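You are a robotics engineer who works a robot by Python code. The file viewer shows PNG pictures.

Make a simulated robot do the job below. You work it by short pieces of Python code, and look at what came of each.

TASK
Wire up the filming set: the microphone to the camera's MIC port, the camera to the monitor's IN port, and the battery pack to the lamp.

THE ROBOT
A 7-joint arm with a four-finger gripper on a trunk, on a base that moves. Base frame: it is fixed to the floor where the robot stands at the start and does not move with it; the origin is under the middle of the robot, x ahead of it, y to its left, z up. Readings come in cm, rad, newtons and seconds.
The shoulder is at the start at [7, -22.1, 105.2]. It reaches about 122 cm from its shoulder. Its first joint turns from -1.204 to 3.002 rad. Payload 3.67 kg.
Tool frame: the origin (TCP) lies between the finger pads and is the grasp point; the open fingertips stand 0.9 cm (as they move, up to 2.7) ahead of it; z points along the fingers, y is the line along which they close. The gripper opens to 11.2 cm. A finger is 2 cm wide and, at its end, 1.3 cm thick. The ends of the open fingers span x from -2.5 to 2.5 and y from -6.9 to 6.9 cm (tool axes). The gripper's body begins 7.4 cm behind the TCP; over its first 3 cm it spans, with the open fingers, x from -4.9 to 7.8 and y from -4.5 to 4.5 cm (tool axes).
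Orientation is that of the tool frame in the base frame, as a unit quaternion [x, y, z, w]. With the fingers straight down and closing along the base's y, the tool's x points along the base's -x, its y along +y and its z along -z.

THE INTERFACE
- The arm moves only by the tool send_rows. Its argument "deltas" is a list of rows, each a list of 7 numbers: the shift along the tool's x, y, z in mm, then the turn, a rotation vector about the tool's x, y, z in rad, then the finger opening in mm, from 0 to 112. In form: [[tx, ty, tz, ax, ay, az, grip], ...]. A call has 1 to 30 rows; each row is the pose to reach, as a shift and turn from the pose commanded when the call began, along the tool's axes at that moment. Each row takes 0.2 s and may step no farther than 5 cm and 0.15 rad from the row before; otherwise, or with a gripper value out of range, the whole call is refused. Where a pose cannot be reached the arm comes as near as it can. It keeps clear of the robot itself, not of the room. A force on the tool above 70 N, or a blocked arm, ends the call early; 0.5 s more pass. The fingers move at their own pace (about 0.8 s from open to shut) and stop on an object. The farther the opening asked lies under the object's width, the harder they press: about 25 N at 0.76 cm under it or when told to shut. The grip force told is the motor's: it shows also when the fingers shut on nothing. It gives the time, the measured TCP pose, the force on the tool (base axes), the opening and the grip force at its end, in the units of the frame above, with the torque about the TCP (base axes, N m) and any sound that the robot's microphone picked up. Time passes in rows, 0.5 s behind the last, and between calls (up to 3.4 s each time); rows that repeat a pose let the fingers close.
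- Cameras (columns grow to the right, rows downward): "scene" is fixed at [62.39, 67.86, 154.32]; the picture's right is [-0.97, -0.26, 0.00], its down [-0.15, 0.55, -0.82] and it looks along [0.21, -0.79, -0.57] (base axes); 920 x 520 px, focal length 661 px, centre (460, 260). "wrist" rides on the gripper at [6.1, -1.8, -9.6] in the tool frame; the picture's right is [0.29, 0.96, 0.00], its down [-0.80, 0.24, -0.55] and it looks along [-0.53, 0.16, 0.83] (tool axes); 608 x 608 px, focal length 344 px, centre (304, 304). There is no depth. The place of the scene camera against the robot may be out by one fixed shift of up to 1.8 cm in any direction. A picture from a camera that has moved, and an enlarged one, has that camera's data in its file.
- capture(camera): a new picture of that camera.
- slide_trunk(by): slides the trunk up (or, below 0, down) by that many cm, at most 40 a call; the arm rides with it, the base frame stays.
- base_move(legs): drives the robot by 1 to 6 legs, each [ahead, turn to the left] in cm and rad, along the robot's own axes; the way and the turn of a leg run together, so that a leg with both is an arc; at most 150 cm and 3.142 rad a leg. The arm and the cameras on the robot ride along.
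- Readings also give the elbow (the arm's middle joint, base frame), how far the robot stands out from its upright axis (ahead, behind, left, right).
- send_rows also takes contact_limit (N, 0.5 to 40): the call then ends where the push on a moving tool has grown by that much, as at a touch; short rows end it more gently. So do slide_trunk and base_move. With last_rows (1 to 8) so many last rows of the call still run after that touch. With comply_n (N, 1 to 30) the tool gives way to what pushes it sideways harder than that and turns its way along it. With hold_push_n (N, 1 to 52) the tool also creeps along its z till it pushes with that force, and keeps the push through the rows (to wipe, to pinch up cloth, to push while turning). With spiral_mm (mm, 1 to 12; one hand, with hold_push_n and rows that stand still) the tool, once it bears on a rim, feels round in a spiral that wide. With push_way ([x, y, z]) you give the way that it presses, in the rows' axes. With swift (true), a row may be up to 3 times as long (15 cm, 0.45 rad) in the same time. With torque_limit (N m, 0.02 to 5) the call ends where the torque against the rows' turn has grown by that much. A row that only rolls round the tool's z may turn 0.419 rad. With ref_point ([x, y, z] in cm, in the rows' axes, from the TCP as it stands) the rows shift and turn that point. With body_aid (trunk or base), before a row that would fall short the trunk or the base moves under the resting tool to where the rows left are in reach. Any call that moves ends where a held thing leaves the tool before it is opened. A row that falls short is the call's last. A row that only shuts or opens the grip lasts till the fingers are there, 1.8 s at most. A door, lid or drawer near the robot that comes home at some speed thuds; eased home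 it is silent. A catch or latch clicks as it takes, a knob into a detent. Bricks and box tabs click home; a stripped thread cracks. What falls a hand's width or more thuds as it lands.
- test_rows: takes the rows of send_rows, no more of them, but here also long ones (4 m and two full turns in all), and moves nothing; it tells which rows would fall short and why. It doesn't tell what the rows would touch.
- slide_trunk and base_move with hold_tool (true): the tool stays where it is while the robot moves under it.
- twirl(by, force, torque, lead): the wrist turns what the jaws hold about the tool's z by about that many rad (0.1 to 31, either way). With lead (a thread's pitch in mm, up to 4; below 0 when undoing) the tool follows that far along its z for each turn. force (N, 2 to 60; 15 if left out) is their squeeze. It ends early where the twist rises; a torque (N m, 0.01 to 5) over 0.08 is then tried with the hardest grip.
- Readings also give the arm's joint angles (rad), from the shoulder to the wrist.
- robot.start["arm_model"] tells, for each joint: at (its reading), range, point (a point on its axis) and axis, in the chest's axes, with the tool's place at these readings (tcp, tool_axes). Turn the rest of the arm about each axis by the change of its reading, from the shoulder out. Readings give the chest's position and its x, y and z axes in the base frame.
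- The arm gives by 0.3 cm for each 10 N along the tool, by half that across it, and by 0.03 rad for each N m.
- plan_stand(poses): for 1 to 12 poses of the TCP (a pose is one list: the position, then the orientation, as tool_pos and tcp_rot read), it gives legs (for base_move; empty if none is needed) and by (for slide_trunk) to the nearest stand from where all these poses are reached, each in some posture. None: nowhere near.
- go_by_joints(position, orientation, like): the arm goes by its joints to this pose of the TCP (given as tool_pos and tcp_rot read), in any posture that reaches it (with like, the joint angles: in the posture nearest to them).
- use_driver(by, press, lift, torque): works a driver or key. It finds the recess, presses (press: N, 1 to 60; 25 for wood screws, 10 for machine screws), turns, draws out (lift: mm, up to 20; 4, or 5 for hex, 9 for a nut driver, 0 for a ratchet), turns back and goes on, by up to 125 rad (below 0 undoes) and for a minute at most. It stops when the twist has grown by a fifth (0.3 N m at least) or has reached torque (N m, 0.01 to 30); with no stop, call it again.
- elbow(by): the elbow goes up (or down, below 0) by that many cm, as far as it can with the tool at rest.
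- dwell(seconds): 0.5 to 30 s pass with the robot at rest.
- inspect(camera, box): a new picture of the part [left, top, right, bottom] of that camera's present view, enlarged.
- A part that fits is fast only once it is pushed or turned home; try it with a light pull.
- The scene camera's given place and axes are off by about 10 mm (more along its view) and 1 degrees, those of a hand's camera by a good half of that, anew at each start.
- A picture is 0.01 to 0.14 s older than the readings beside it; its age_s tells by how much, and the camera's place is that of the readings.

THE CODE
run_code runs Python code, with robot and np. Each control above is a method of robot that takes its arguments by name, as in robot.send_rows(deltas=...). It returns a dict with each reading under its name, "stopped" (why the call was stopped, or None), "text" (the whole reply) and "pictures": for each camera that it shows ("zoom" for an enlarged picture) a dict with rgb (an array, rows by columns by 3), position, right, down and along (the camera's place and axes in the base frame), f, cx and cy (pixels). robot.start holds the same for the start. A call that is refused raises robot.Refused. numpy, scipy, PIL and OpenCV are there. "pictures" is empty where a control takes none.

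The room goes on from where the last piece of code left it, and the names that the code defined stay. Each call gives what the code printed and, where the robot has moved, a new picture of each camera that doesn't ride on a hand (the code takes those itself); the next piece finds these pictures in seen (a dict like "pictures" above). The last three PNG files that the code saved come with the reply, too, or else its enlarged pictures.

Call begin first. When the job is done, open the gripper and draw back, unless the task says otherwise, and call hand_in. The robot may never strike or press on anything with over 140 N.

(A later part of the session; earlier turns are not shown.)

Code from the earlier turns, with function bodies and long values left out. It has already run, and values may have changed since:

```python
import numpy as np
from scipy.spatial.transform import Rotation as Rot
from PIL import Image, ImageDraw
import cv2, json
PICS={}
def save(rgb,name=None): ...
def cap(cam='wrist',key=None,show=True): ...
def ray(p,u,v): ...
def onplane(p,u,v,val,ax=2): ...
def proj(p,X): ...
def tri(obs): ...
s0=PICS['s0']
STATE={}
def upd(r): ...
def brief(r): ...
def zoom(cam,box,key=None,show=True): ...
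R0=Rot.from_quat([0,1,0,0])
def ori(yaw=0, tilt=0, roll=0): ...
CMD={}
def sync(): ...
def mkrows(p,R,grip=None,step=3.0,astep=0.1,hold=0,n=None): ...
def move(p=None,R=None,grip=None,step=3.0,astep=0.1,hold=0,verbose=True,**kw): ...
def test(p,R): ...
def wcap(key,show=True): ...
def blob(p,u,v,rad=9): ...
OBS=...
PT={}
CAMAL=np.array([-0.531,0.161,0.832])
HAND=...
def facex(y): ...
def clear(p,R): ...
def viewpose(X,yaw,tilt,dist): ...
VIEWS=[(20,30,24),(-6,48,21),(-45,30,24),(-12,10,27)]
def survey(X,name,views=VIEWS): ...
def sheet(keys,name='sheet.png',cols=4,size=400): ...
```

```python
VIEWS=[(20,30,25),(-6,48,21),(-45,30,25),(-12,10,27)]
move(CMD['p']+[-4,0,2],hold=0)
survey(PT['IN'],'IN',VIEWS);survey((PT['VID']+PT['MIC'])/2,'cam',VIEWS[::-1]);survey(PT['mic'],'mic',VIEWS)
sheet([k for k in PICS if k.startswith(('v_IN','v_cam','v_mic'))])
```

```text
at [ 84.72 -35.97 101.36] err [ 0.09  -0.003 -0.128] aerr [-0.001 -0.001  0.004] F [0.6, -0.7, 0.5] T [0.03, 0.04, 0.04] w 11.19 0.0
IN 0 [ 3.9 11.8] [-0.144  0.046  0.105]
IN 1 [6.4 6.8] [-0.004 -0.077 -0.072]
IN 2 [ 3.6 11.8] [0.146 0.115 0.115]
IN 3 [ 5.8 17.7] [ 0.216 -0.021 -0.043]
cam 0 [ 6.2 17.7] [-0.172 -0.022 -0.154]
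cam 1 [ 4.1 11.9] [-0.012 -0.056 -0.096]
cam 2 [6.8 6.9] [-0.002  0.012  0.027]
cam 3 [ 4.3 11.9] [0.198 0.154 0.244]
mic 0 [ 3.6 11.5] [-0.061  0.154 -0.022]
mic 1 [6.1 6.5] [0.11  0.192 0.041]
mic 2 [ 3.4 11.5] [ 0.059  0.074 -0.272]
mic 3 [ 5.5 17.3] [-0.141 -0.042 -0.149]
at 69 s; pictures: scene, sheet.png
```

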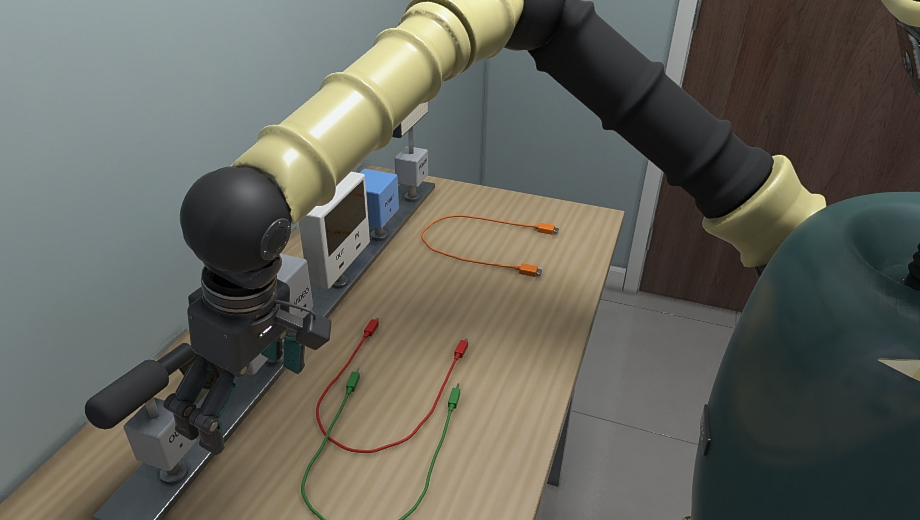

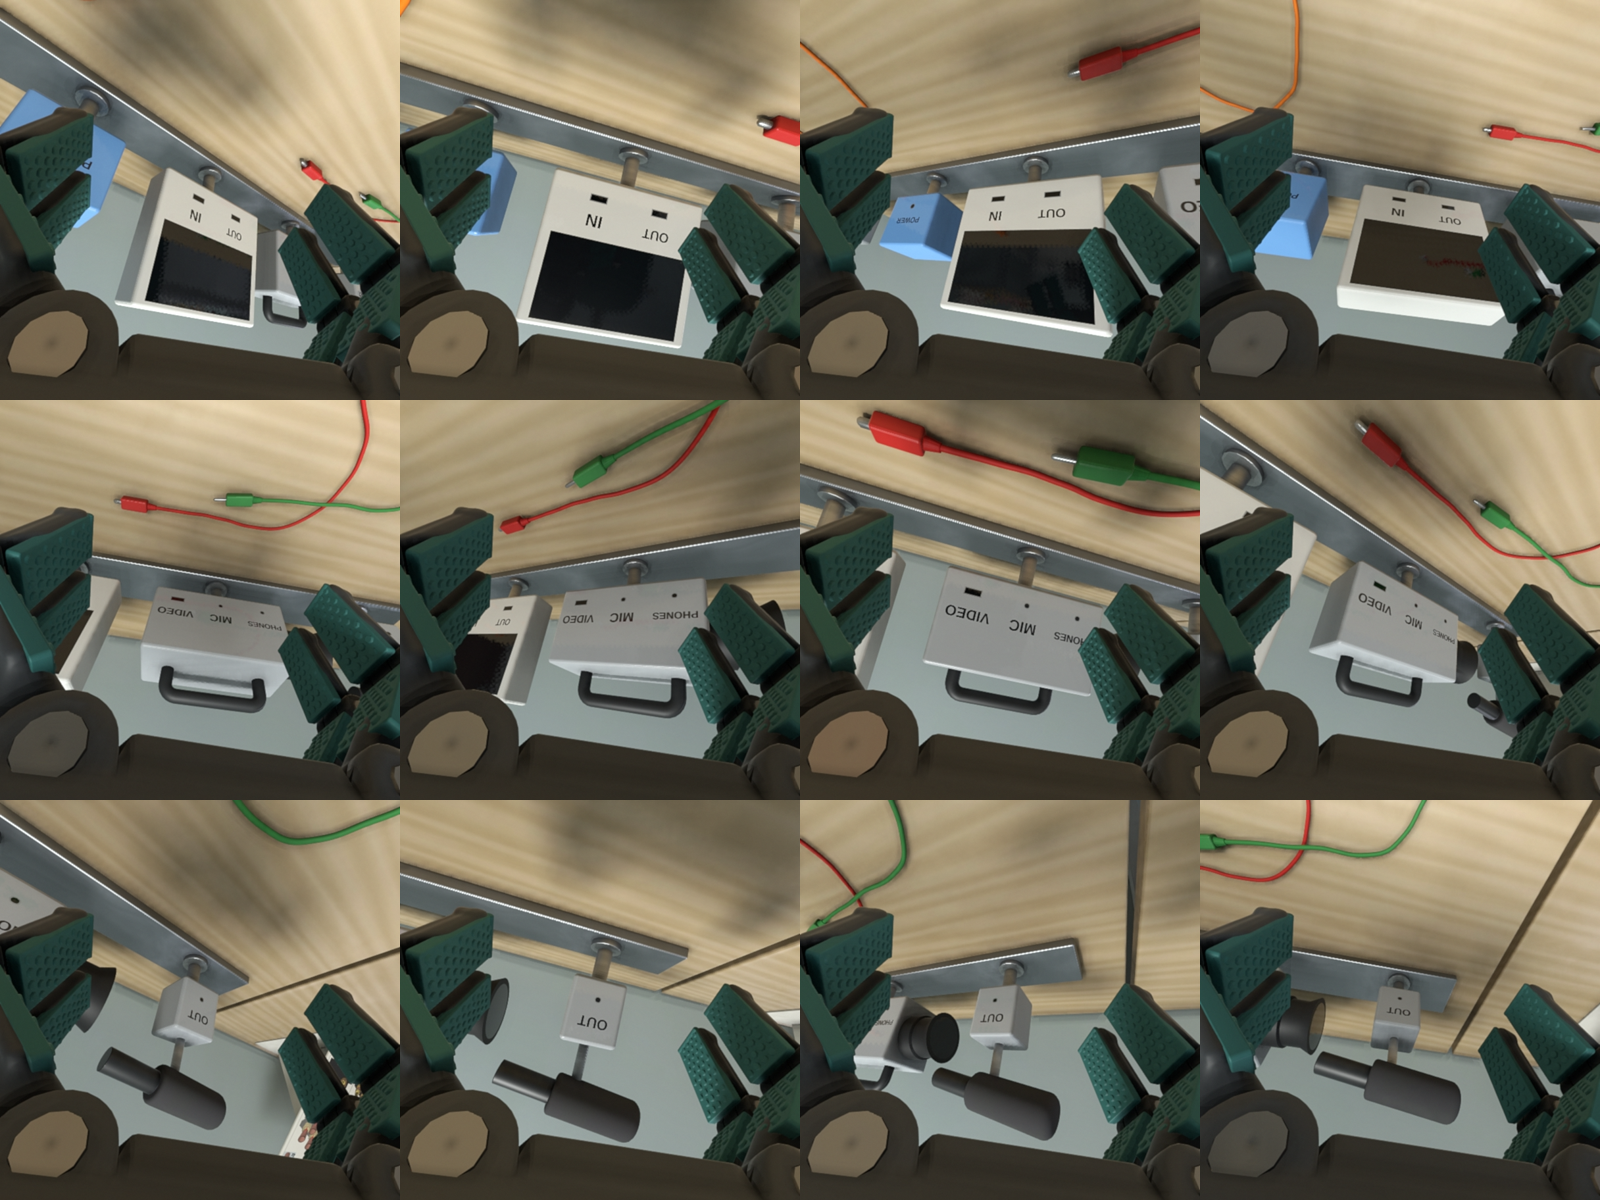

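```python
from scipy.optimize import least_squares
def camR(p):
    M=np.array([p['right'],p['down'],p['along']],float).T
    U,_,V=np.linalg.svd(M);return U@V
keys=[k for k in PICS if k.startswith('v_') or k in('a1','a2','a3','a4','a5','a6')]
offs=np.array([PICS[k]['tR'].inv().apply(PICS[k]['position']-PICS[k]['tp']) for k in keys]);print(offs.mean(0),offs.std(0))
Rs=Rot.from_matrix([PICS[k]['tR'].as_matrix().T@camR(PICS[k]) for k in keys]);RC0=Rs.mean();print(RC0.as_matrix(),(Rs*RC0.inv()).as_rotvec().std(0));TC0=offs.mean(0)
FM=np.zeros((608,608),np.uint8)
cv2.fillPoly(FM,[np.array([(0,195),(90,155),(150,170),(148,320),(95,385),(100,430),(175,465),(200,500),(460,535),(455,490),(412,380),(450,338),(455,318),(495,270),(608,340),(608,608),(0,608)])],1)
OB=[]
for k in keys:
    p=PICS[k]
    for n,X in PT.items():
        d=X-p['position']
        if d@p['along']<5 or np.linalg.norm(d)>34: continue
        if d[0]/np.linalg.norm(d)<0.5: continue
        u,v=proj(p,X)
        if not(20<u<588 and 20<v<588):continue
        sc=344/(d@p['along'])
        rad=int(sc*(1.15 if n in('VID','mOUT','IN') else 0.6))+3
        if FM[max(0,int(v)-rad//2):int(v)+rad//2,max(0,int(u)-rad//2):int(u)+rad//2].any():continue
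        b=blob(p,u,v,rad)
        if b is None or np.hypot(b[0]-u,b[1]-v)>9: continue
        OB.append((k,n,b[0],b[1]))
names=list(PT)
def cproj(p,X,c):
    Rm=camR(p);o=p['position']+Rm@c[:3];Rm=Rm@Rot.from_rotvec(c[3:6]).as_matrix()
    d=Rm.T@(X-o);x=d[:2]/d[2];x=x*(1+c[6]*(x@x))*(1+c[7])
    return np.array([p['cx'],p['cy']])+p['f']*x
def resid(z,free=1):
    c=z[:8];P=z[8:].reshape(-1,3)
    r=[cproj(PICS[k],P[names.index(n)],c)-[u,v] for k,n,u,v in OB]
    return np.concatenate(r+[c[:3]/0.6*0.5,c[3:6]/0.01*0.5,c[6:8]*(10 if free else 1e4)])
for free in(1,0):
    sol=least_squares(resid,np.concatenate([np.zeros(8)]+[PT[n] for n in names]),loss='soft_l1',f_scale=0.7,args=(free,))
    rr=resid(sol.x)[:2*len(OB)].reshape(-1,2)
    print(len(OB),'c',sol.x[:3],sol.x[3:8]*1000,'rms',np.sqrt((rr**2).mean()),np.median(abs(rr)))
    for n,X in zip(names,sol.x[8:].reshape(-1,3)):print(n,X)
for o,r_ in zip(OB,rr):print(o[:2],np.round(r_,1),end='; ')
```

```text
[ 6.084 -1.758 -9.627] [0.078 0.073 0.08 ]
[[ 0.288 -0.797 -0.531]
 [ 0.958  0.24   0.159]
 [ 0.    -0.554  0.832]] [0.001 0.001 0.001]
45 c [ 0.038 -0.092  0.581] [  5.322  -7.94   -9.451  -4.313 -10.889] rms 0.8627390047719877 0.41316441713047425
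mic [103.507  27.431  93.608]
MIC [101.554   5.47   93.64 ]
PH [102.064  10.682  93.586]
VID [101.088   0.301  93.656]
mOUT [100.003 -11.429  93.519]
IN [ 99.469 -17.383  93.538]
bat [ 98.234 -30.414  93.629]
lamp [ 96.82  -46.281  93.583]
45 c [ 0.018 -0.113  0.332] [ 4.454 -7.143 -9.873  0.    -0.   ] rms 0.8690183175402757 0.4578260595443453
mic [103.51   27.426  93.605]
MIC [101.556   5.465  93.636]
PH [102.068  10.676  93.579]
VID [101.092   0.297  93.654]
mOUT [100.006 -11.433  93.513]
IN [ 99.479 -17.388  93.531]
bat [ 98.261 -30.41   93.613]
lamp [ 96.82  -46.287  93.58 ]
('a1', 'mic') [1.2 0.2]; ('a2', 'MIC') [ 0.4 -0.1]; ('a2', 'PH') [ 1.1 -0.3]; ('a3', 'MIC') [0.2 2.1]; ('a3', 'VID') [0.1 2.3]; ('a3', 'mOUT') [1.4 0. ]; ('a4', 'mOUT') [-0.8 -0.7]; ('a4', 'IN') [-0.4 -0.7]; ('a5', 'bat') [1.3 0.6]; ('a6', 'lamp') [-1.8  1.8]; ('v_lamp0', 'lamp') [-0.4 -0.2]; ('v_lamp1', 'lamp') [-0.8  0.4]; ('v_lamp2', 'lamp') [-0.6 -1.2]; ('v_lamp3', 'lamp') [ 1.4 -0. ]; ('v_bat0', 'bat') [-0.5  0.2]; ('v_bat2', 'bat') [ 0.6 -0.4]; ('v_bat3', 'IN') [-0.1 -0.5]; ('v_bat3', 'bat') [-0.5 -0.5]; ('v_bat3', 'lamp') [ 3.6 -0.1]; ('v_IN0', 'mOUT') [-0.2  0.4]; ('v_IN0', 'IN') [0.1 0.8]; ('v_IN1', 'mOUT') [0.  0.3]; ('v_IN1', 'IN') [0.  0.1]; ('v_IN2', 'mOUT') [-0.8  0.1]; ('v_IN2', 'IN') [-0.2  0.2]; ('v_IN2', 'bat') [-0.6  0.5]; ('v_IN3', 'mOUT') [ 0.5 -0.2]; ('v_IN3', 'IN') [0.8 0. ]; ('v_cam0', 'MIC') [-0.6 -0.1]; ('v_cam0', 'PH') [-0.2  0. ]; ('v_cam0', 'VID') [-0.6 -0.2]; ('v_cam1', 'MIC') [0.1 0.7]; ('v_cam1', 'PH') [0.6 0.6]; ('v_cam1', 'VID') [0.3 0.6]; ('v_cam2', 'MIC') [-0.2 -0.4]; ('v_cam2', 'PH') [ 0.3 -0.8]; ('v_cam2', 'VID') [-0.  -0.4]; ('v_cam3', 'MIC') [ 0.2 -0.9]; ('v_cam3', 'PH') [ 0.2 -0.9]; ('v_cam3', 'VID') [ 0.5 -0.9]; ('v_mic0', 'mic') [-1.4  1.2]; ('v_mic0',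 'PH') [-2.8  0.4]; ('v_mic1', 'mic') [-0.5 -0.5]; ('v_mic2', 'mic') [-0.3 -0.4]; ('v_mic3', 'mic') [ 1.2 -0.1];
at 69 s; pictures: none, as the robot has not moved
```

```python
AM=robot.start['arm_model']
def fit(mode,free=0,verbose=True):
    base={}
    for k in keys:
        p=PICS[k]
        o1=p['position'];o2=p['tp']+p['tR'].apply(TC0)
        R1=Rot.from_matrix(camR(p));R2=p['tR']*RC0
        Rm=R1*Rot.from_rotvec((R1.inv()*R2).as_rotvec()*mode[1])
        base[k]=(o1*(1-mode[0])+o2*mode[0],Rm.as_matrix())
    def res(z):
        c=z[:8];P=z[8:].reshape(-1,3);dR=Rot.from_rotvec(c[3:6]).as_matrix();r=[]
        for k,n,u,v in OB:
            o,Rm=base[k];d=(Rm@dR).T@(P[names.index(n)]-o-Rm@c[:3]);x=d[:2]/d[2];x=x*(1+c[6]*(x@x))*(1+c[7])
            r.append(304+343.9*x-[u,v])
        return np.concatenate(r+[c[:3]/0.6*0.5,c[3:6]/0.01*0.5,c[6:8]*(10 if free else 1e4)])
    sol=least_squares(res,np.concatenate([np.zeros(8)]+[PT[n] for n in names]),loss='soft_l1',f_scale=0.7)
    rr=res(sol.x)[:2*len(OB)].reshape(-1,2)
    print(mode,'c',sol.x[:3],sol.x[3:8]*1000,'rms',np.sqrt((rr**2).mean()),np.median(abs(rr)))
    return sol,rr
for m in[(0,0),(0.5,0),(1,0),(0.5,0.5),(1,1)]: sol,rr=fit(m)
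for i in range(3):
    p=cap('wrist',show=False);r=robot.dwell(seconds=0.5);print(p['position'],p['along'],r['tool_pos'],r['tcp_rot'],r['robot x, y, heading'],r['chest position'])
print(CMD['p'])
```

```text
(0, 0) c [ 0.018 -0.113  0.332] [ 4.454 -7.143 -9.873  0.    -0.   ] rms 0.8690183104471502 0.45782655267271366
(0.5, 0) c [-0.047 -0.132  0.328] [ 5.301 -3.426 -7.902  0.    -0.   ] rms 0.7220778538946161 0.406604408517552
(1, 0) c [-0.061 -0.167  0.359] [ 5.041 -0.73  -6.079  0.    -0.   ] rms 0.8228709155616851 0.48112092755334857
(0.5, 0.5) c [-0.117 -0.067  0.293] [ 5.597 -1.654 -7.132  0.    -0.   ] rms 0.6159548926632581 0.3532213718108892
(1, 1) c [-0.223 -0.05   0.286] [ 5.402  3.24  -4.757  0.    -0.   ] rms 0.6430419365267833 0.3525870349137392
[ 85.65  26.98 113.04] [ 0.688  0.022 -0.726] [93.46, 27.21, 104.59] [0.103, 0.991, -0.007, 0.088] [24.57, 9.04, -0.002] [24.62, 9.04, 105.01]
[ 85.66  26.97 113.04] [ 0.688  0.022 -0.726] [93.46, 27.22, 104.59] [0.103, 0.991, -0.007, 0.088] [24.57, 9.04, -0.002] [24.62, 9.05, 105.01]
[ 85.66  26.98 113.04] [ 0.688  0.022 -0.726] [93.46, 27.22, 104.59] [0.103, 0.991, -0.007, 0.088] [24.57, 9.04, -0.002] [24.62, 9.05, 105.01]
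[ 93.591  27.262 104.739]
at 70 s; pictures: scene
```

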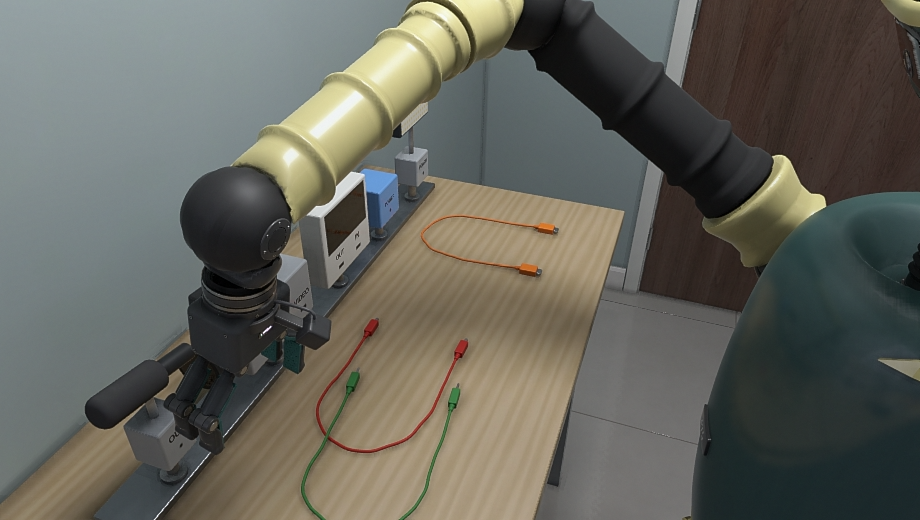

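```python
sol,rr=fit((0.5,0.6));HC=sol.x[:6].copy()
for n,X in zip(names,sol.x[8:].reshape(-1,3)):PT[n]=X.copy();print(n,X)
def cor(p):
    if isinstance(p,str):p=PICS[p]
    R1=Rot.from_matrix(camR(p));o=np.array(p['position'],float)
    if 'tp' in p:
        o=(o+p['tp']+p['tR'].apply(TC0))/2;R1=R1*Rot.from_rotvec((R1.inv()*p['tR']*RC0).as_rotvec()*0.6)
    o=o+R1.apply(HC[:3]);M=(R1*Rot.from_rotvec(HC[3:6])).as_matrix()
    q=dict(p);q.update(position=o,right=M[:,0],down=M[:,1],along=M[:,2]);return q
print(tri([(cor('a2'),247.5,40.5),(cor('a3'),493,135)]))
print(tri([(cor('a3'),276,85),(cor('a4'),451,207)]))
for n,uv in [('gN',(189,91)),('gF',(182,207)),('rN',(101,75))]: print(n,onplane(cor('w1'),*uv,87))
def wzoom(key,box,show=True):
    p=zoom('wrist',box,key,show=False);p['tp']=STATE['p'].copy();p['tR']=STATE['R']
    if show: save(p['rgb'],key+'.png')
    return p
print(test([84,8,100],ori(-95,0)))
```

```text
(0.5, 0.6) c [-0.132 -0.053  0.285] [ 5.679 -1.301 -6.976  0.    -0.   ] rms 0.6031723210463368 0.3523190338001143
mic [103.49   27.404  93.622]
MIC [101.516   5.474  93.665]
PH [102.029  10.671  93.628]
VID [101.062   0.29   93.663]
mOUT [ 99.996 -11.447  93.611]
IN [ 99.481 -17.411  93.604]
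bat [ 98.323 -30.39   93.599]
lamp [ 96.802 -46.31   93.637]
(array([91.737,  3.421, 86.672]), [array([ 0.2, -1.2]), array([-0.5,  0.9])])
(array([93.053, -8.043, 86.626]), [array([ 0.5, -1.1]), array([-0.6,  0.7])])
gN [76.587  5.563 87.   ]
gF [91.177  6.263 87.   ]
rN [78.016 -4.581 87.   ]
every row is in reach
at 70 s; pictures: scene
```

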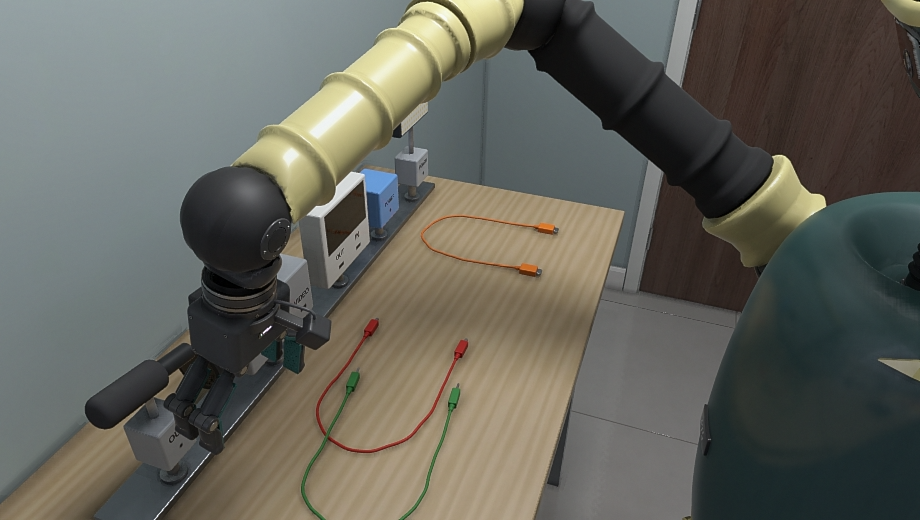

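```python
GN=np.array([76.7,5.5,86.7]);GF=np.array([91.3,6.2,86.7])
p,R=viewpose(GN,-10,10,20);print(p,clear(p,R),test(p,R))
move([80,10,102],R);move(p,R,hold=4);wcap('gn1',False);wzoom('gn1z',[224,224,384,384])
p,R=viewpose(GN,-90,-15,20);print(p,clear(p,R),test(p,R))
move(p,R,hold=4);wcap('gn2');wzoom('gn2z',[224,224,384,384]);
```

```text
[70.876  5.137 92.881] (np.float64(26.185570122691217), np.float64(5.461871182223106)) every row is in reach
at [ 79.93  10.03 101.99] err [-0.07  0.03 -0.01] aerr [ 0.002 -0.003  0.006] F [0.7, 0.4, -0.3] T [-0.04, 0.02, 0.01] w 11.19 0.0
at [71.06  5.14 92.69] err [ 0.184  0.003 -0.191] aerr [-0.001 -0.     0.004] F [-0.18, 0.16, -0.31] T [-0.02, 0.01, 0.0] w 11.19 0.2
[75.332  8.029 94.699] (np.float64(18.38230662289604), np.float64(7.086233764541149)) every row is in reach
at [75.35  7.99 94.7 ] err [ 0.018 -0.039  0.001] aerr [0.001 0.001 0.   ] F [0.04, -0.16, 0.07] T [0.0, 0.04, -0.02] w 11.19 0.1
at 78 s; pictures: scene, gn1z.png, gn2.png, gn2z.png
```

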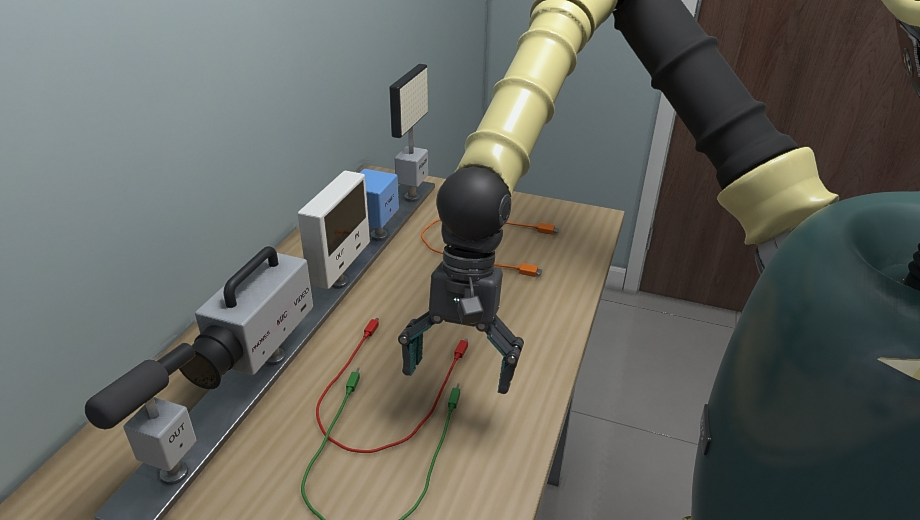

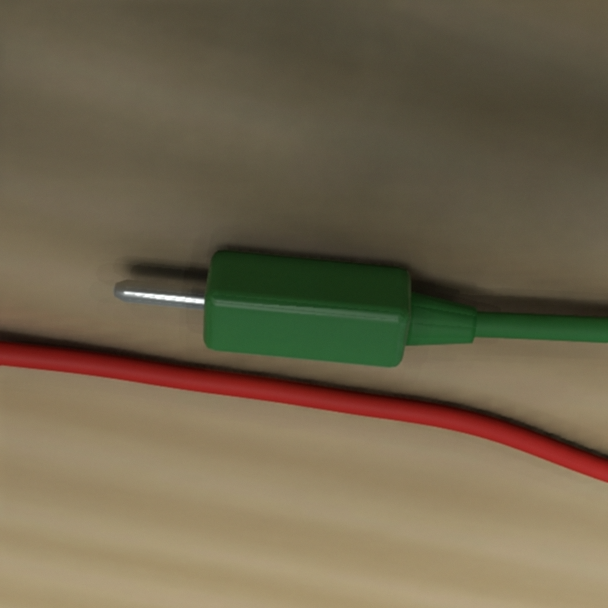

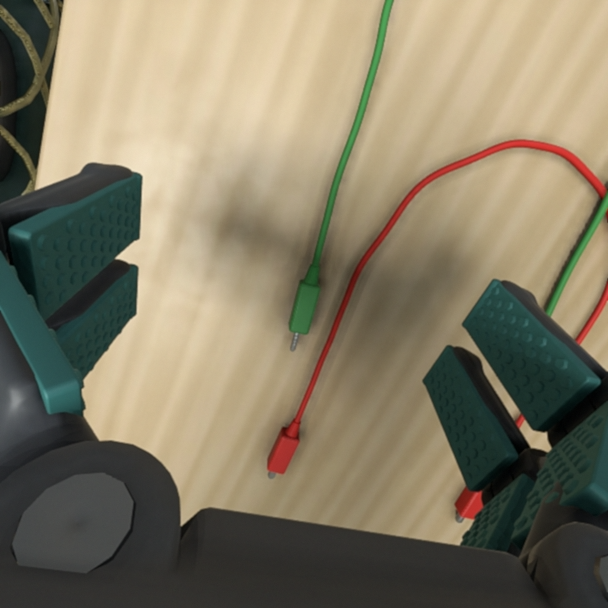

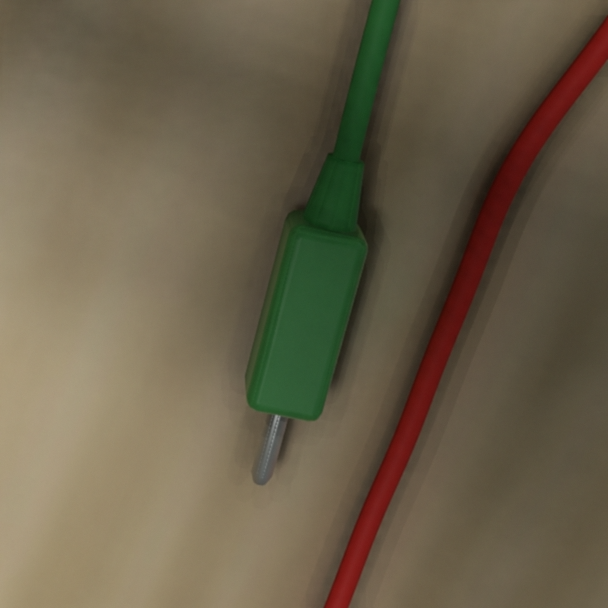

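```python
a,b=cor('gn1z'),cor('gn2z')
tip,e=tri([(a,113,292),(b,260,486)]);print('tip',tip,e)
bo,e=tri([(a,474,326),(b,346,158)]);print('boot',bo,e)
for n,u,v in [('frontTopNear',(207,305),(249,408)),('frontTopFar',(206,350),(319,421)),('rearTopNear',(405,317),(294,222)),('rearTopFar',(401,367),(368,238))]:
    print(n,*tri([(a,*u),(b,*v)]))
print('len',np.linalg.norm(tip-bo),'yaw',np.degrees(np.arctan2(*(tip-bo)[[1,0]])))
print('bottom near',onplane(a,215,251,86.05),onplane(a,410,268,86.05))
for uv in [(420,186),(356,277),(345,305),(325,355),(302,415)]:print('red cable',onplane(cor('gn2'),*uv,86.25))
```

```text
tip [76.755  2.567 86.863] [array([-1.1,  0.5]), array([-0.1, -1.1])]
boot [76.513  7.934 86.859] [array([-1.2,  0.5]), array([-0.3, -1.3])]
frontTopNear [76.149  4.025 87.497] [array([ 1. , -0.5]), array([0.2, 1.1])]
frontTopFar [77.239  4.046 87.331] [array([-0.5,  0.3]), array([-0.1, -0.6])]
rearTopNear [76.024  6.871 87.334] [array([ 2.9, -1.2]), array([0.6, 3.1])]
rearTopFar [77.106  6.96  87.298] [array([ 0.1, -0. ]), array([0. , 0.1])]
len 5.372066830181902 yaw -87.42203446712278
bottom near [76.396  3.988 86.05 ] [76.232  6.942 86.05 ]
red cable [80.801 13.505 86.25 ]
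red cable [79.114  7.805 86.25 ]
red cable [79.045  6.011 86.25 ]
red cable [78.892  2.561 86.25 ]
red cable [78.752 -2.026 86.25 ]
at 78 s; pictures: none, as the robot has not moved
```

```python
zoom('scene',[80,330,310,460],'sA');zoom('scene',[230,230,460,360],'sB');zoom('scene',[290,150,520,280],'sC')
m1,m2,m3,m0=[cor(f'v_mic{i}') for i in(1,2,3,0)]
N=np.array([np.cos(np.radians(-5.2)),np.sin(np.radians(-5.2)),0]);S=np.array([-N[1],N[0],0]);Z=np.array([0,0,1.])
def onface(p,u,v,X,off=0):
    o,d=ray(p,u,v);P=o+d*((X+off*N-o)@N)/(d@N);return np.array([(P-X)@N,(P-X)@S,P[2]-X[2]])
k=608/400
print('monitor corners',[onface(cor('v_IN1'),u*k,v*k,PT['IN']) for u,v in[(117,320),(281,347),(156,171)]])
print('battery',[onface(cor('v_bat2'),u*k,v*k,PT['bat']) for u,v in[(143,248),(227,265),(163,168)]])
print('camera',[onface(cor('v_cam2'),u*k,v*k,PT['MIC']) for u,v in[(123,261),(285,294),(148,168)]])
print('micbox',[onface(m1,u*k,v*k,PT['mic']) for u,v in[(160,237),(213,250),(175,176)]])
print('mic tube (plane 2.5 behind)',[onface(m1,u*k,v*k,PT['mic'],2.5) for u,v in[(180,280),(173,330),(93,280),(101,259),(240,315)]])
print('lamp panel',[onface(cor('v_lamp1'),u*k,v*k,PT['lamp'],1.5) for u,v in[(100,297),(237,322)]],[onface(cor('v_lamp3'),u*k,v*k,PT['lamp'],1.5) for u,v in[(112,282),(262,300)]])
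```

```text
monitor corners [array([-0.   , -4.314, 11.231]), array([-0.   , 10.257, 11.205]), array([-0.   , -4.411, -1.506])]
battery [array([ 0.   , -3.8  ,  5.508]), array([0.   , 3.832, 5.409]), array([-0.   , -3.898, -1.793])]
camera [array([-0.   , -7.84 ,  6.807]), array([-0.   ,  7.22 ,  6.754]), array([-0.   , -7.913, -1.543])]
micbox [array([-0.   , -2.429,  3.84 ]), array([-0.   ,  2.24 ,  3.953]), array([-0.   , -2.436, -1.546])]
mic tube (plane 2.5 behind) [array([2.5  , 0.352, 7.371]), array([ 2.5  ,  0.732, 11.731]), array([ 2.5  , -7.159,  8.763]), array([ 2.5  , -6.997,  6.9  ]), array([2.5 , 6.76, 9.47])]
lamp panel [array([ 1.5  , -6.34 , 10.336]), array([ 1.5 ,  6.57, 10.37])] [array([ 1.5  , -6.806, 10.38 ]), array([ 1.5  ,  6.943, 10.248])]
at 78 s; pictures: p018.png, p019.png, p020.png
```

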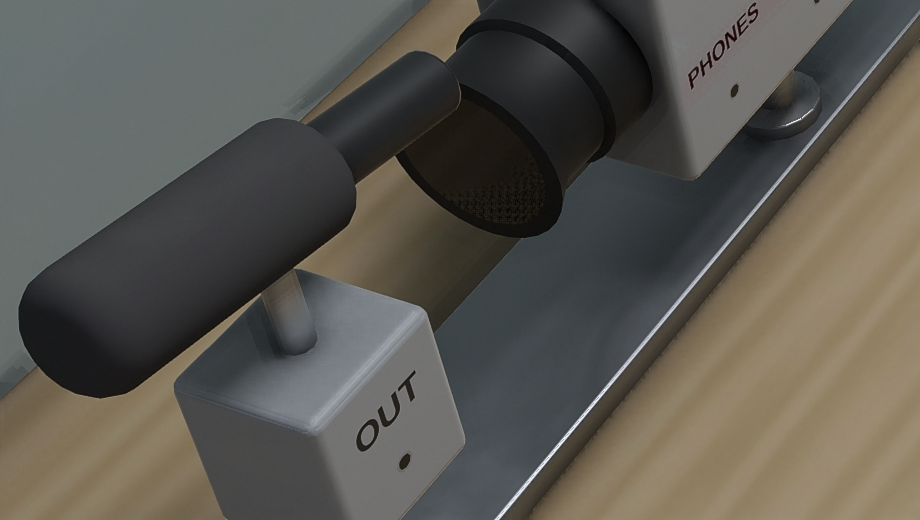

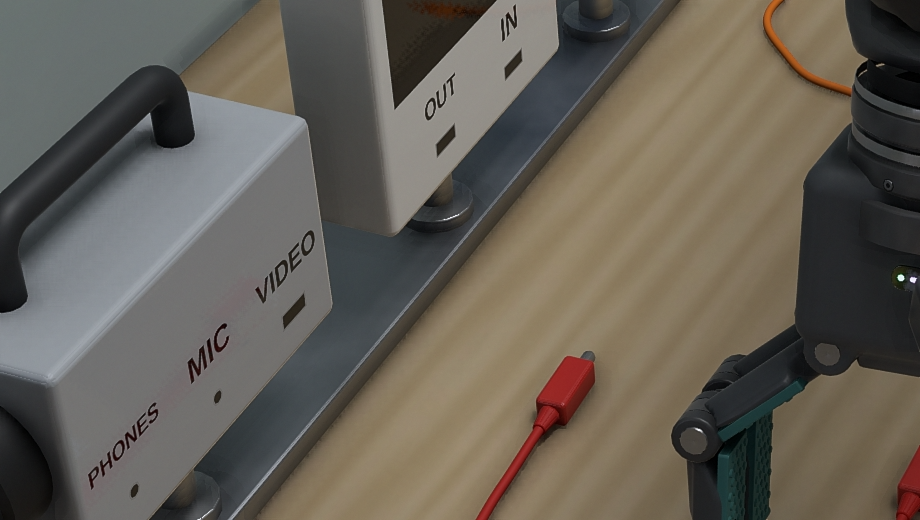

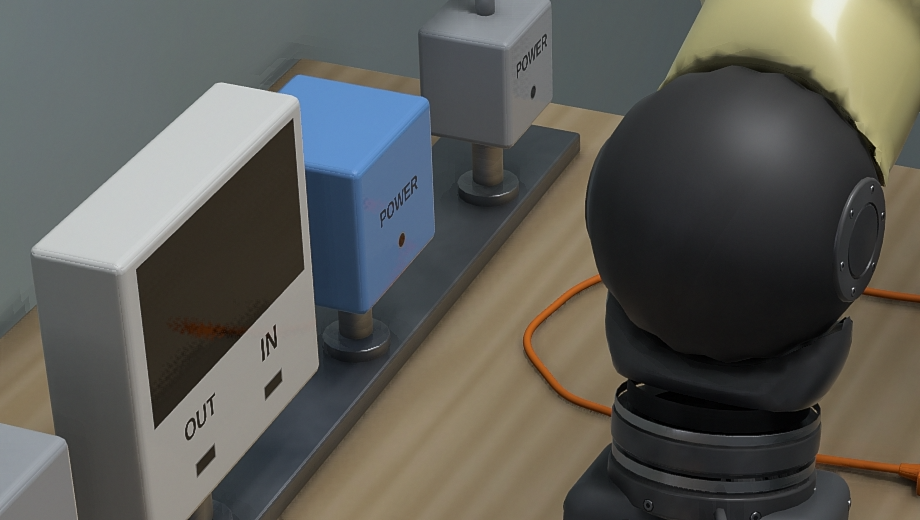

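```python
def tofull(z,u,v,p=None):
    p=p or s0
    return p['cx']+(u-z['cx'])*p['f']/z['f'],p['cy']+(v-z['cy'])*p['f']/z['f']
SOB=[]
for k,n,u,v,rad in[('sA','mic',404,461,14),('sA','PH',734,90,14),('sB','PH',134,490,14),('sB','MIC',217,396,14),('sB','VID',294,311,24),('sB','mOUT',445,140,24),('sB','IN',513,64,22),('sC','bat',402,240,14),('sC','lamp',533,92,14)]:
    SOB.append((PT[n],tofull(PICS[k],*blob(PICS[k],u,v,rad))))
def z4(u,v): 
    s=220/520;return 400+(u-460)*s,410+(v-260)*s
SOB+=[(tip,z4(597.5,197)),(bo,z4(581,262)),(np.array([91.737,3.421,86.8]),z4(362,160)),(np.array([93.05,-8.04,86.8]),tofull(PICS['sB'],589,353))]
def scor(p,c=None):
    c=SC if c is None else c
    if isinstance(p,str):p=PICS[p]
    M=camR(s0)@Rot.from_rotvec(c[3:6]).as_matrix();q=dict(p);q.update(position=s0['position']+c[:3],right=M[:,0],down=M[:,1],along=M[:,2]);return q
f=lambda c:np.concatenate([proj(scor(s0,c),X)-uv for X,uv in SOB]+[c[:3]/1.5*0.3,c[3:]/0.017*0.3])
so=least_squares(f,np.zeros(6),loss='soft_l1');SC=so.x;print(SC,f(SC).reshape(-1,2))
# overlay tool-frame grid on the start picture of the hand
def overlay(q,pts,name,lines=()):
    im=Image.fromarray(q['rgb']);d=ImageDraw.Draw(im)
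    for X,lab in pts:
        u,v=proj(q,X);d.ellipse([u-2,v-2,u+2,v+2],fill=(255,0,255));d.text((u+4,v-5),lab,fill=(255,255,0))
    for A,B in lines:d.line([*proj(q,A),*proj(q,B)],fill=(0,255,255))
    im.save(name)
tp=np.array([52.65,11.44,126.6]);q=scor('g_open')
pts=[(tp+R0.apply([x,y,z]),f'{x},{y},{z}') for x,y,z in[(-2.5,6.9,.9),(2.5,6.9,.9),(-4.9,0,-7.4),(-4.9,0,-8.4),(-4.9,0,-9.4),(-4.9,0,-10.4),(-4.9,0,-14),(-2.5,4.5,-7.4),(2.5,4.5,-7.4),(6.1,-1.8,-9.6)]]
overlay(q,pts,'ov1.png')
```

```text
[-1.204  1.07   0.557  0.004  0.021 -0.011] [[ 0.13   0.307]
 [-0.142 -0.008]
 [-0.141 -0.01 ]
 [ 0.223 -0.269]
 [ 0.157 -0.313]
 [ 0.133  0.031]
 [-0.042  0.088]
 [-0.108  0.052]
 [ 0.176  0.036]
 [ 0.575 -0.146]
 [-0.48  -0.088]
 [-0.209  0.194]
 [-0.224  0.107]
 [-0.241  0.214]
 [ 0.111  0.078]
 [ 0.378 -0.202]]
at 78 s; pictures: ov1.png
```

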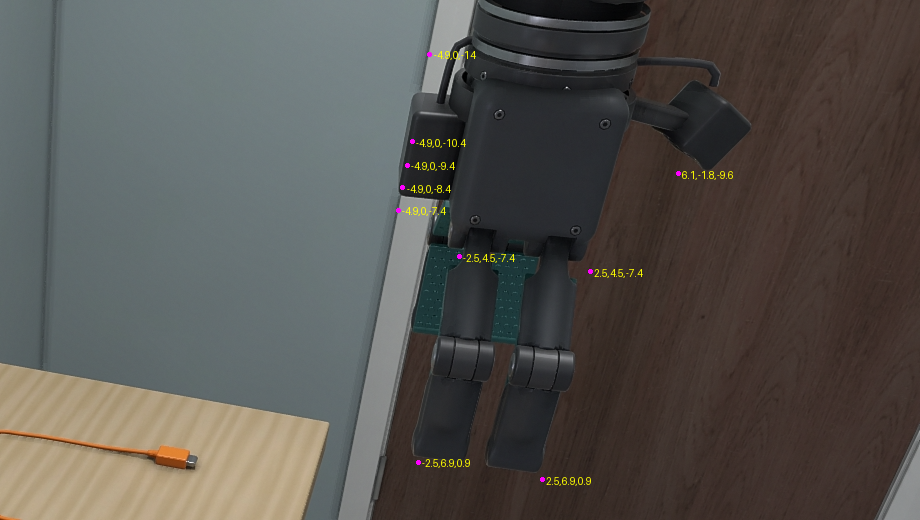

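```python
R=ori(-88,6)
def touch(d,dist,lim=3,step=0.25,**kw):
    d=np.array(d,float)/np.linalg.norm(d)
    n=min(30,int(np.ceil(dist/step)))
    rows=mkrows(CMD['p']+d*dist,CMD['R'],n=n)
    r=upd(robot.send_rows(deltas=rows,contact_limit=lim,**kw))
    if r['stopped']: CMD['p']=STATE['p'].copy()
    else: CMD['p']=CMD['p']+d*dist
    print('touch:',r['stopped'],'|',STATE['p'],'F',r['wrist_force'],'T',r['torque'],'w',r['width'])
    return r
move([85,3,95],R,grip=22,hold=3)
move([85,3,90.3],R,hold=2)
r=touch([0,0,-1],2.2,3,0.1);print(r['text'])
r=upd(robot.dwell(seconds=0.6));brief(r)
move([85,3,90.3],R,grip=11,hold=3)
r=touch([0,0,-1],2.2,3,0.1)
r=upd(robot.dwell(seconds=0.6));brief(r)
zoom('scene',[330,300,500,400])
move([85,3,92],R,hold=1)
```

```text
at [84.96  3.17 95.09] err [-0.04  0.17  0.09] aerr [-0.003 -0.004  0.002] F [0.49, -0.46, 0.06] T [-0.01, -0.02, 0.02] w 2.26 0.2
at [85.22  3.08 90.42] err [0.22 0.08 0.12] aerr [-0.003 -0.004  0.002] F [-0.43, 0.61, 0.12] T [0.01, 0.0, 0.01] w 2.26 0.0
touch: stopped in row 16: the force on the tool changed by as much as was asked; the commanded pose now lies on the row's line, as far along as the tool got | [85.14  3.06 88.87] F [-0.4, 0.2, 1.1] T [0.02, 0.0, 0.01] w 2.26
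time_s: 84.3
tool_pos: [85.14, 3.06, 88.87]
tcp_rot: [0.692, 0.72, -0.037, 0.039]
wrist_force: [-0.4, 0.2, 1.1]
torque: [0.02, 0.0, 0.01]
width: 2.26
grip_force: 0.0
joint angles: [2.384, 0.368, 0.744, 2.084, -1.045, -1.0, 2.747]
elbow: [67.69, -29.4, 139.21]
joints allow a turn about the tool's z of: [1.047, -5.934]
trunk travel left (down, up): [-49.9, 34.1]
robot x, y, heading: [24.57, 9.04, -0.002]
stands out: [66.4, 28.0, 30.0, 47.6]
chest position: [24.55, 8.88, 105.09]
chest axes: [[1.0, 0.0002, -0.0001], [-0.0002, 1.0, 0.0003], [0.0001, -0.0003, 1.0]]
stopped in row 16: the force on the tool changed by as much as was asked; the commanded pose now lies on the row's line, as far along as the tool got
{'stopped': None, 'time_s': 84.9, 'tool_pos': [85.15, 3.04, 88.87], 'tcp_rot': [0.692, 0.72, -0.037, 0.039], 'wrist_force': [-0.5, -0.1, -0.3], 'torque': [0.01, 0.03, 0.0], 'width': 2.26, 'grip_force': 0.1, 'joint angles': [2.384, 0.368, 0.744, 2.084, -1.045, -1.0, 2.747]}
at [85.06  2.98 90.35] err [ 0.06 -0.02  0.05] aerr [-0.003 -0.001  0.005] F [0.0, -0.11, 0.11] T [0.0, 0.0, 0.01] w 1.12 0.0
touch: stopped in row 19: the force on the tool changed by as much as was asked; the commanded pose now lies on the row's line, as far along as the tool got | [84.95  3.03 88.9 ] F [0.9, 0.3, 1.7] T [0.02, 0.03, 0.0] w 1.12
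{'stopped': None, 'time_s': 91.4, 'tool_pos': [84.95, 3.03, 88.9], 'tcp_rot': [0.692, 0.72, -0.037, 0.039], 'wrist_force': [-0.3, -0.4, 0.4], 'torque': [-0.01, -0.01, -0.02], 'width': 1.12, 'grip_force': 0.1, 'joint angles': [2.388, 0.365, 0.74, 2.089, -1.044, -0.993, 2.751]}
at [84.82  2.86 91.97] err [-0.18 -0.14 -0.03] aerr [-0.003 -0.001  0.005] F [-0.2, -0.4, 0.2] T [-0.02, 0.05, 0.01] w 1.12 0.0
at 92 s; pictures: scene, p021.png
```

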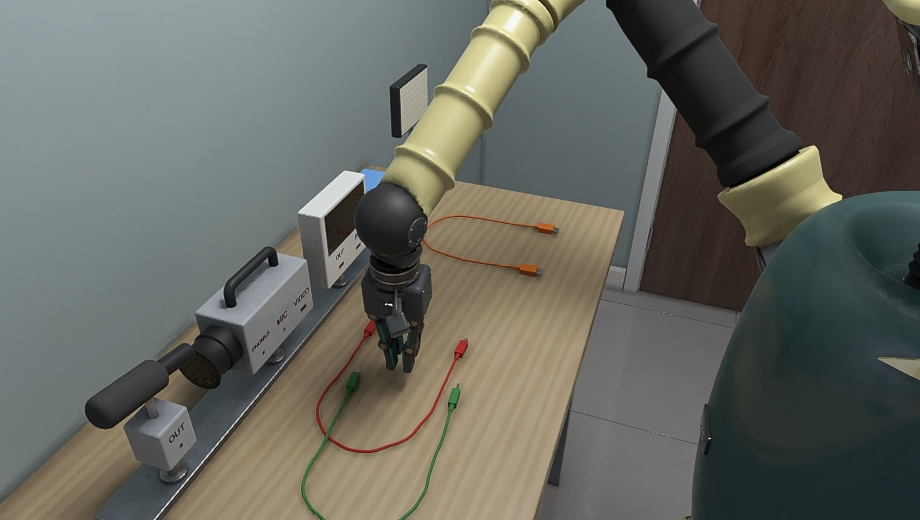

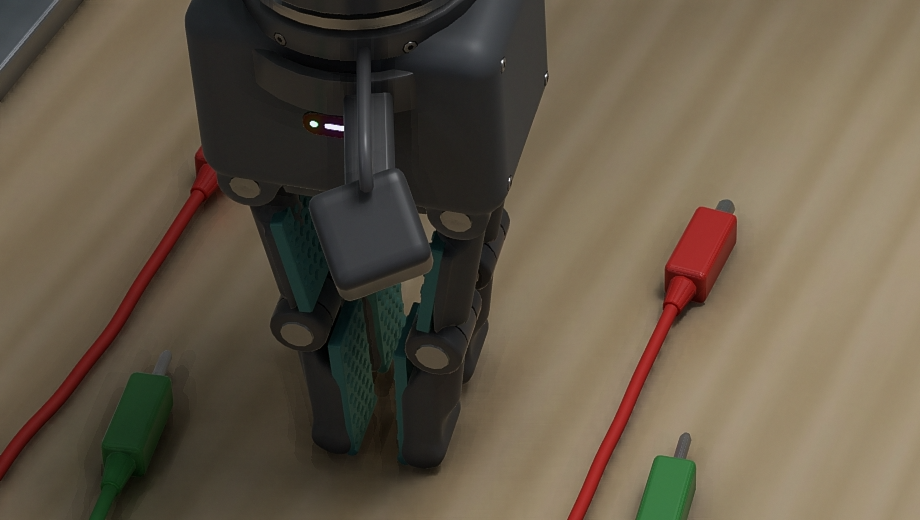

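```python
ZT=88.88
move([90.8,9,95],ori(-88,6),grip=50,hold=4)
def wzoomat(key,X,half=80,show=True):
    p=wcap(key,False);u,v=proj(cor(p),X);u=min(max(u,half),608-half);v=min(max(v,half),608-half)
    return wzoom(key+'z',[u-half,v-half,u+half,v+half],show)
wzoomat('gf1',[91.4,6,86.8],70);save(PICS['gf1']['rgb'])
```

```text
at [90.81  8.94 94.46] err [ 0.01 -0.06 -0.54] aerr [-0.003 -0.001  0.005] F [0.2, 0.55, 0.07] T [-0.01, 0.01, 0.01] w 5.05 0.1
at 94 s; pictures: scene, gf1z.png, p023.png
```

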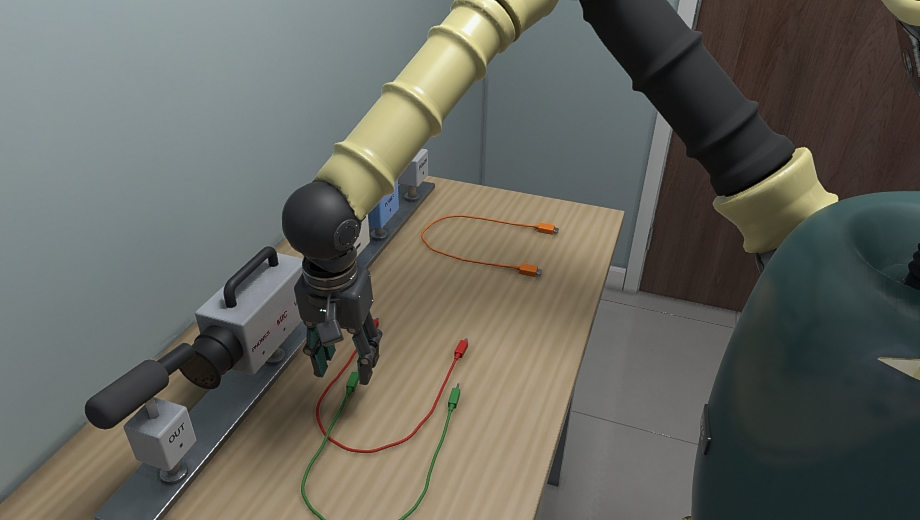

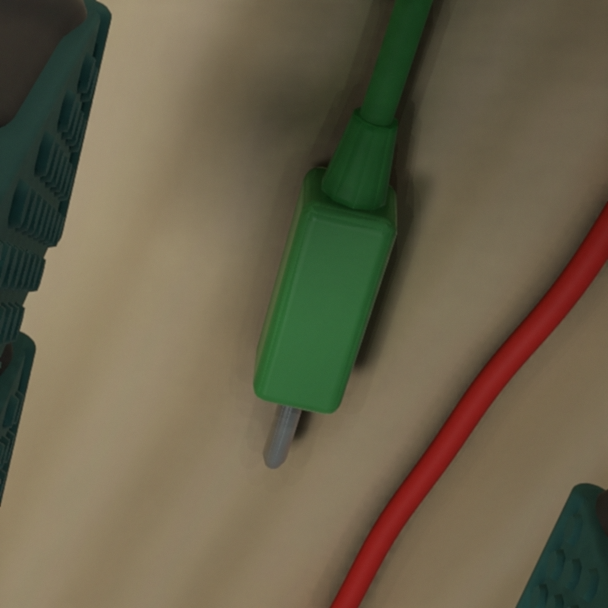

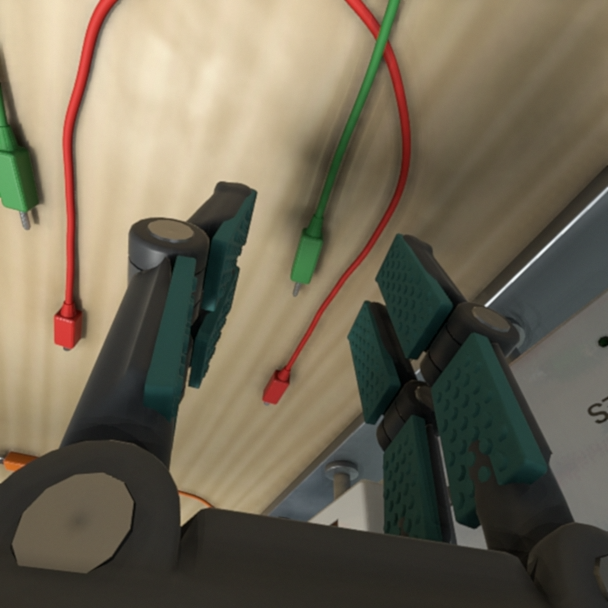

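```python
from scipy.optimize import minimize
# plug frame: x along the plug (toward tip), origin at centre of the body's front face
def rbox(L,W,H,r=0.12):
    c=np.array([[x,y,z] for x in(-L+r,-r) for y in(-W/2+r,W/2-r) for z in(-H/2+r,H/2-r)])
    d=np.array([[x,y,z] for x in(-1,-.5,0,.5,1) for y in(-1,-.5,0,.5,1) for z in(-1,-.5,0,.5,1) if max(abs(x),abs(y),abs(z))==1]);d=d/np.linalg.norm(d,axis=1)[:,None]
    return (c[:,None]+r*d[None]).reshape(-1,3)
def cone(x0,r0,x1,r1):
    a=np.linspace(0,2*np.pi,20,endpoint=False)
    return np.vstack([np.c_[np.full(20,x0),r0*np.cos(a),r0*np.sin(a)],np.c_[np.full(20,x1),r1*np.cos(a),r1*np.sin(a)]])
def projN(p,X):
    d=X-p['position'];z=d@p['along'];return np.c_[p['cx']+p['f']*(d@p['right'])/z,p['cy']+p['f']*(d@p['down'])/z]
def hull(p,X): return cv2.convexHull(projN(p,X).astype(np.float32))[:,0]
def render(p,parts,P,Rp):
    m=np.zeros(p['rgb'].shape[:2],np.uint8)
    for q in parts:
        cv2.fillConvexPoly(m,np.round((hull(p,P+Rp.apply(q))-0.5)*16).astype(np.int32),255,cv2.LINE_AA,4)
    return m/255.
def cmask(p,col):
    a=cv2.GaussianBlur(p['rgb'],(0,0),1).astype(float)+4;r,g,b=a[...,0],a[...,1],a[...,2]
    if col=='g': return ((g/r>1.3)&(g/b>1.35)).astype(float)
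    if col=='r': return ((r/g>1.9)&(r/b>1.9)).astype(float)
    if col=='o': return ((r/g>1.55)&(r/b>2.6)).astype(float)
def draw(p,parts,P,Rp,name,extra=()):
    im=p['rgb'].copy()
    for q in parts: cv2.polylines(im,[np.round((hull(p,P+Rp.apply(q))-0.5)*16).astype(np.int32)],True,(255,0,255),1,cv2.LINE_AA,4)
    for X in extra:
        u,v=proj(p,X);cv2.drawMarker(im,(int(u),int(v)),(0,255,255),cv2.MARKER_CROSS,12,1)
    if name: save(im,name)
    return im
def pin(L,r): return np.vstack([cone(0,r,L-r,r),cone(L-r*.3,r*.7,L,0.01)])
def model(d): return [rbox(d['L'],d['W'],d['H']),cone(-d['L'],d['b0'],-d['L']-d['BL'],d['b1'])]
DG=dict(L=3.0,W=1.2,H=1.2,BL=1.0,b0=0.44,b1=0.28,PL=1.4,pr=0.175,col='g')
def yawR(y): return Rot.from_euler('z',y,degrees=True)
def fit_table(ps,d,P0,yaw0,free=()):
    ms=[cmask(p,d['col']) for p in ps]
    def unpack(x):
        dd=dict(d);P=np.array([x[0],x[1],P0[2]])
        for i,k in enumerate(free):
            if k=='z':P[2]=x[3+i]
            else: dd[k]=x[3+i]
        return dd,P,yawR(x[2]*10)
    x=np.array([P0[0],P0[1],yaw0/10]+[P0[2] if k=='z' else d[k] for k in free])
    for it,(sg,st) in enumerate([(6,0.3),(1.5,0.08),(1.0,0.03)]):
        dd,P,Rp=unpack(x)
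        rois=[cv2.dilate(render(p,model(dd),P,Rp).astype(np.float32),np.ones((41 if it==0 else 15,)*2))>0 for p in ps]
        mb=[cv2.GaussianBlur(m,(0,0),sg) for m in ms]
        def cost(x):
            dd,P,Rp=unpack(x);mo=model(dd)
            return sum((((cv2.GaussianBlur(render(p,mo,P,Rp),(0,0),sg)-m)**2)*roi).sum() for p,m,roi in zip(ps,mb,rois))
        so=minimize(cost,x,method='Nelder-Mead',options=dict(initial_simplex=np.vstack([x,x+np.eye(len(x))*st]),xatol=2e-3,fatol=0.5,maxfev=120*len(x)));x=so.x
    dd,P,Rp=unpack(x);print('fit',P,'yaw',x[2]*10,{k:round(dd[k],3) for k in free if k!='z'},'cost',so.fun)
    return dd,P,x[2]*10
dd,P,yw=fit_table([cor('gn1z'),cor('gn2z')],DG,[76.7,3.97,86.8],-87.4,free=('z','L','W','H','BL'))
ims=[draw(cor(k),model(dd)+[pin(1.4,.175)],P,yawR(yw),None) for k in('gn1z','gn2z')]
q=cor('gf1z');t=onplane(q,272,467,86.8);print(t)
d2,PF,yF=fit_table([q],DG,[t[0],t[1]+1.4,86.8],-85)
ims.append(draw(q,model(DG)+[pin(1.4,.175)],PF,yawR(yF),None));save(np.hstack(ims),'fit.png')
```

```text
fit [76.74   3.992 86.759] yaw -87.51633501412903 {'L': np.float64(2.904), 'W': np.float64(1.044), 'H': np.float64(1.184), 'BL': np.float64(1.509)} cost 2092.58892192242
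[91.826  3.355 86.8  ]
fit [91.732  4.796 86.8  ] yaw -84.09285341191561 {} cost 2571.3365591956936
at 94 s; pictures: fit.png
```

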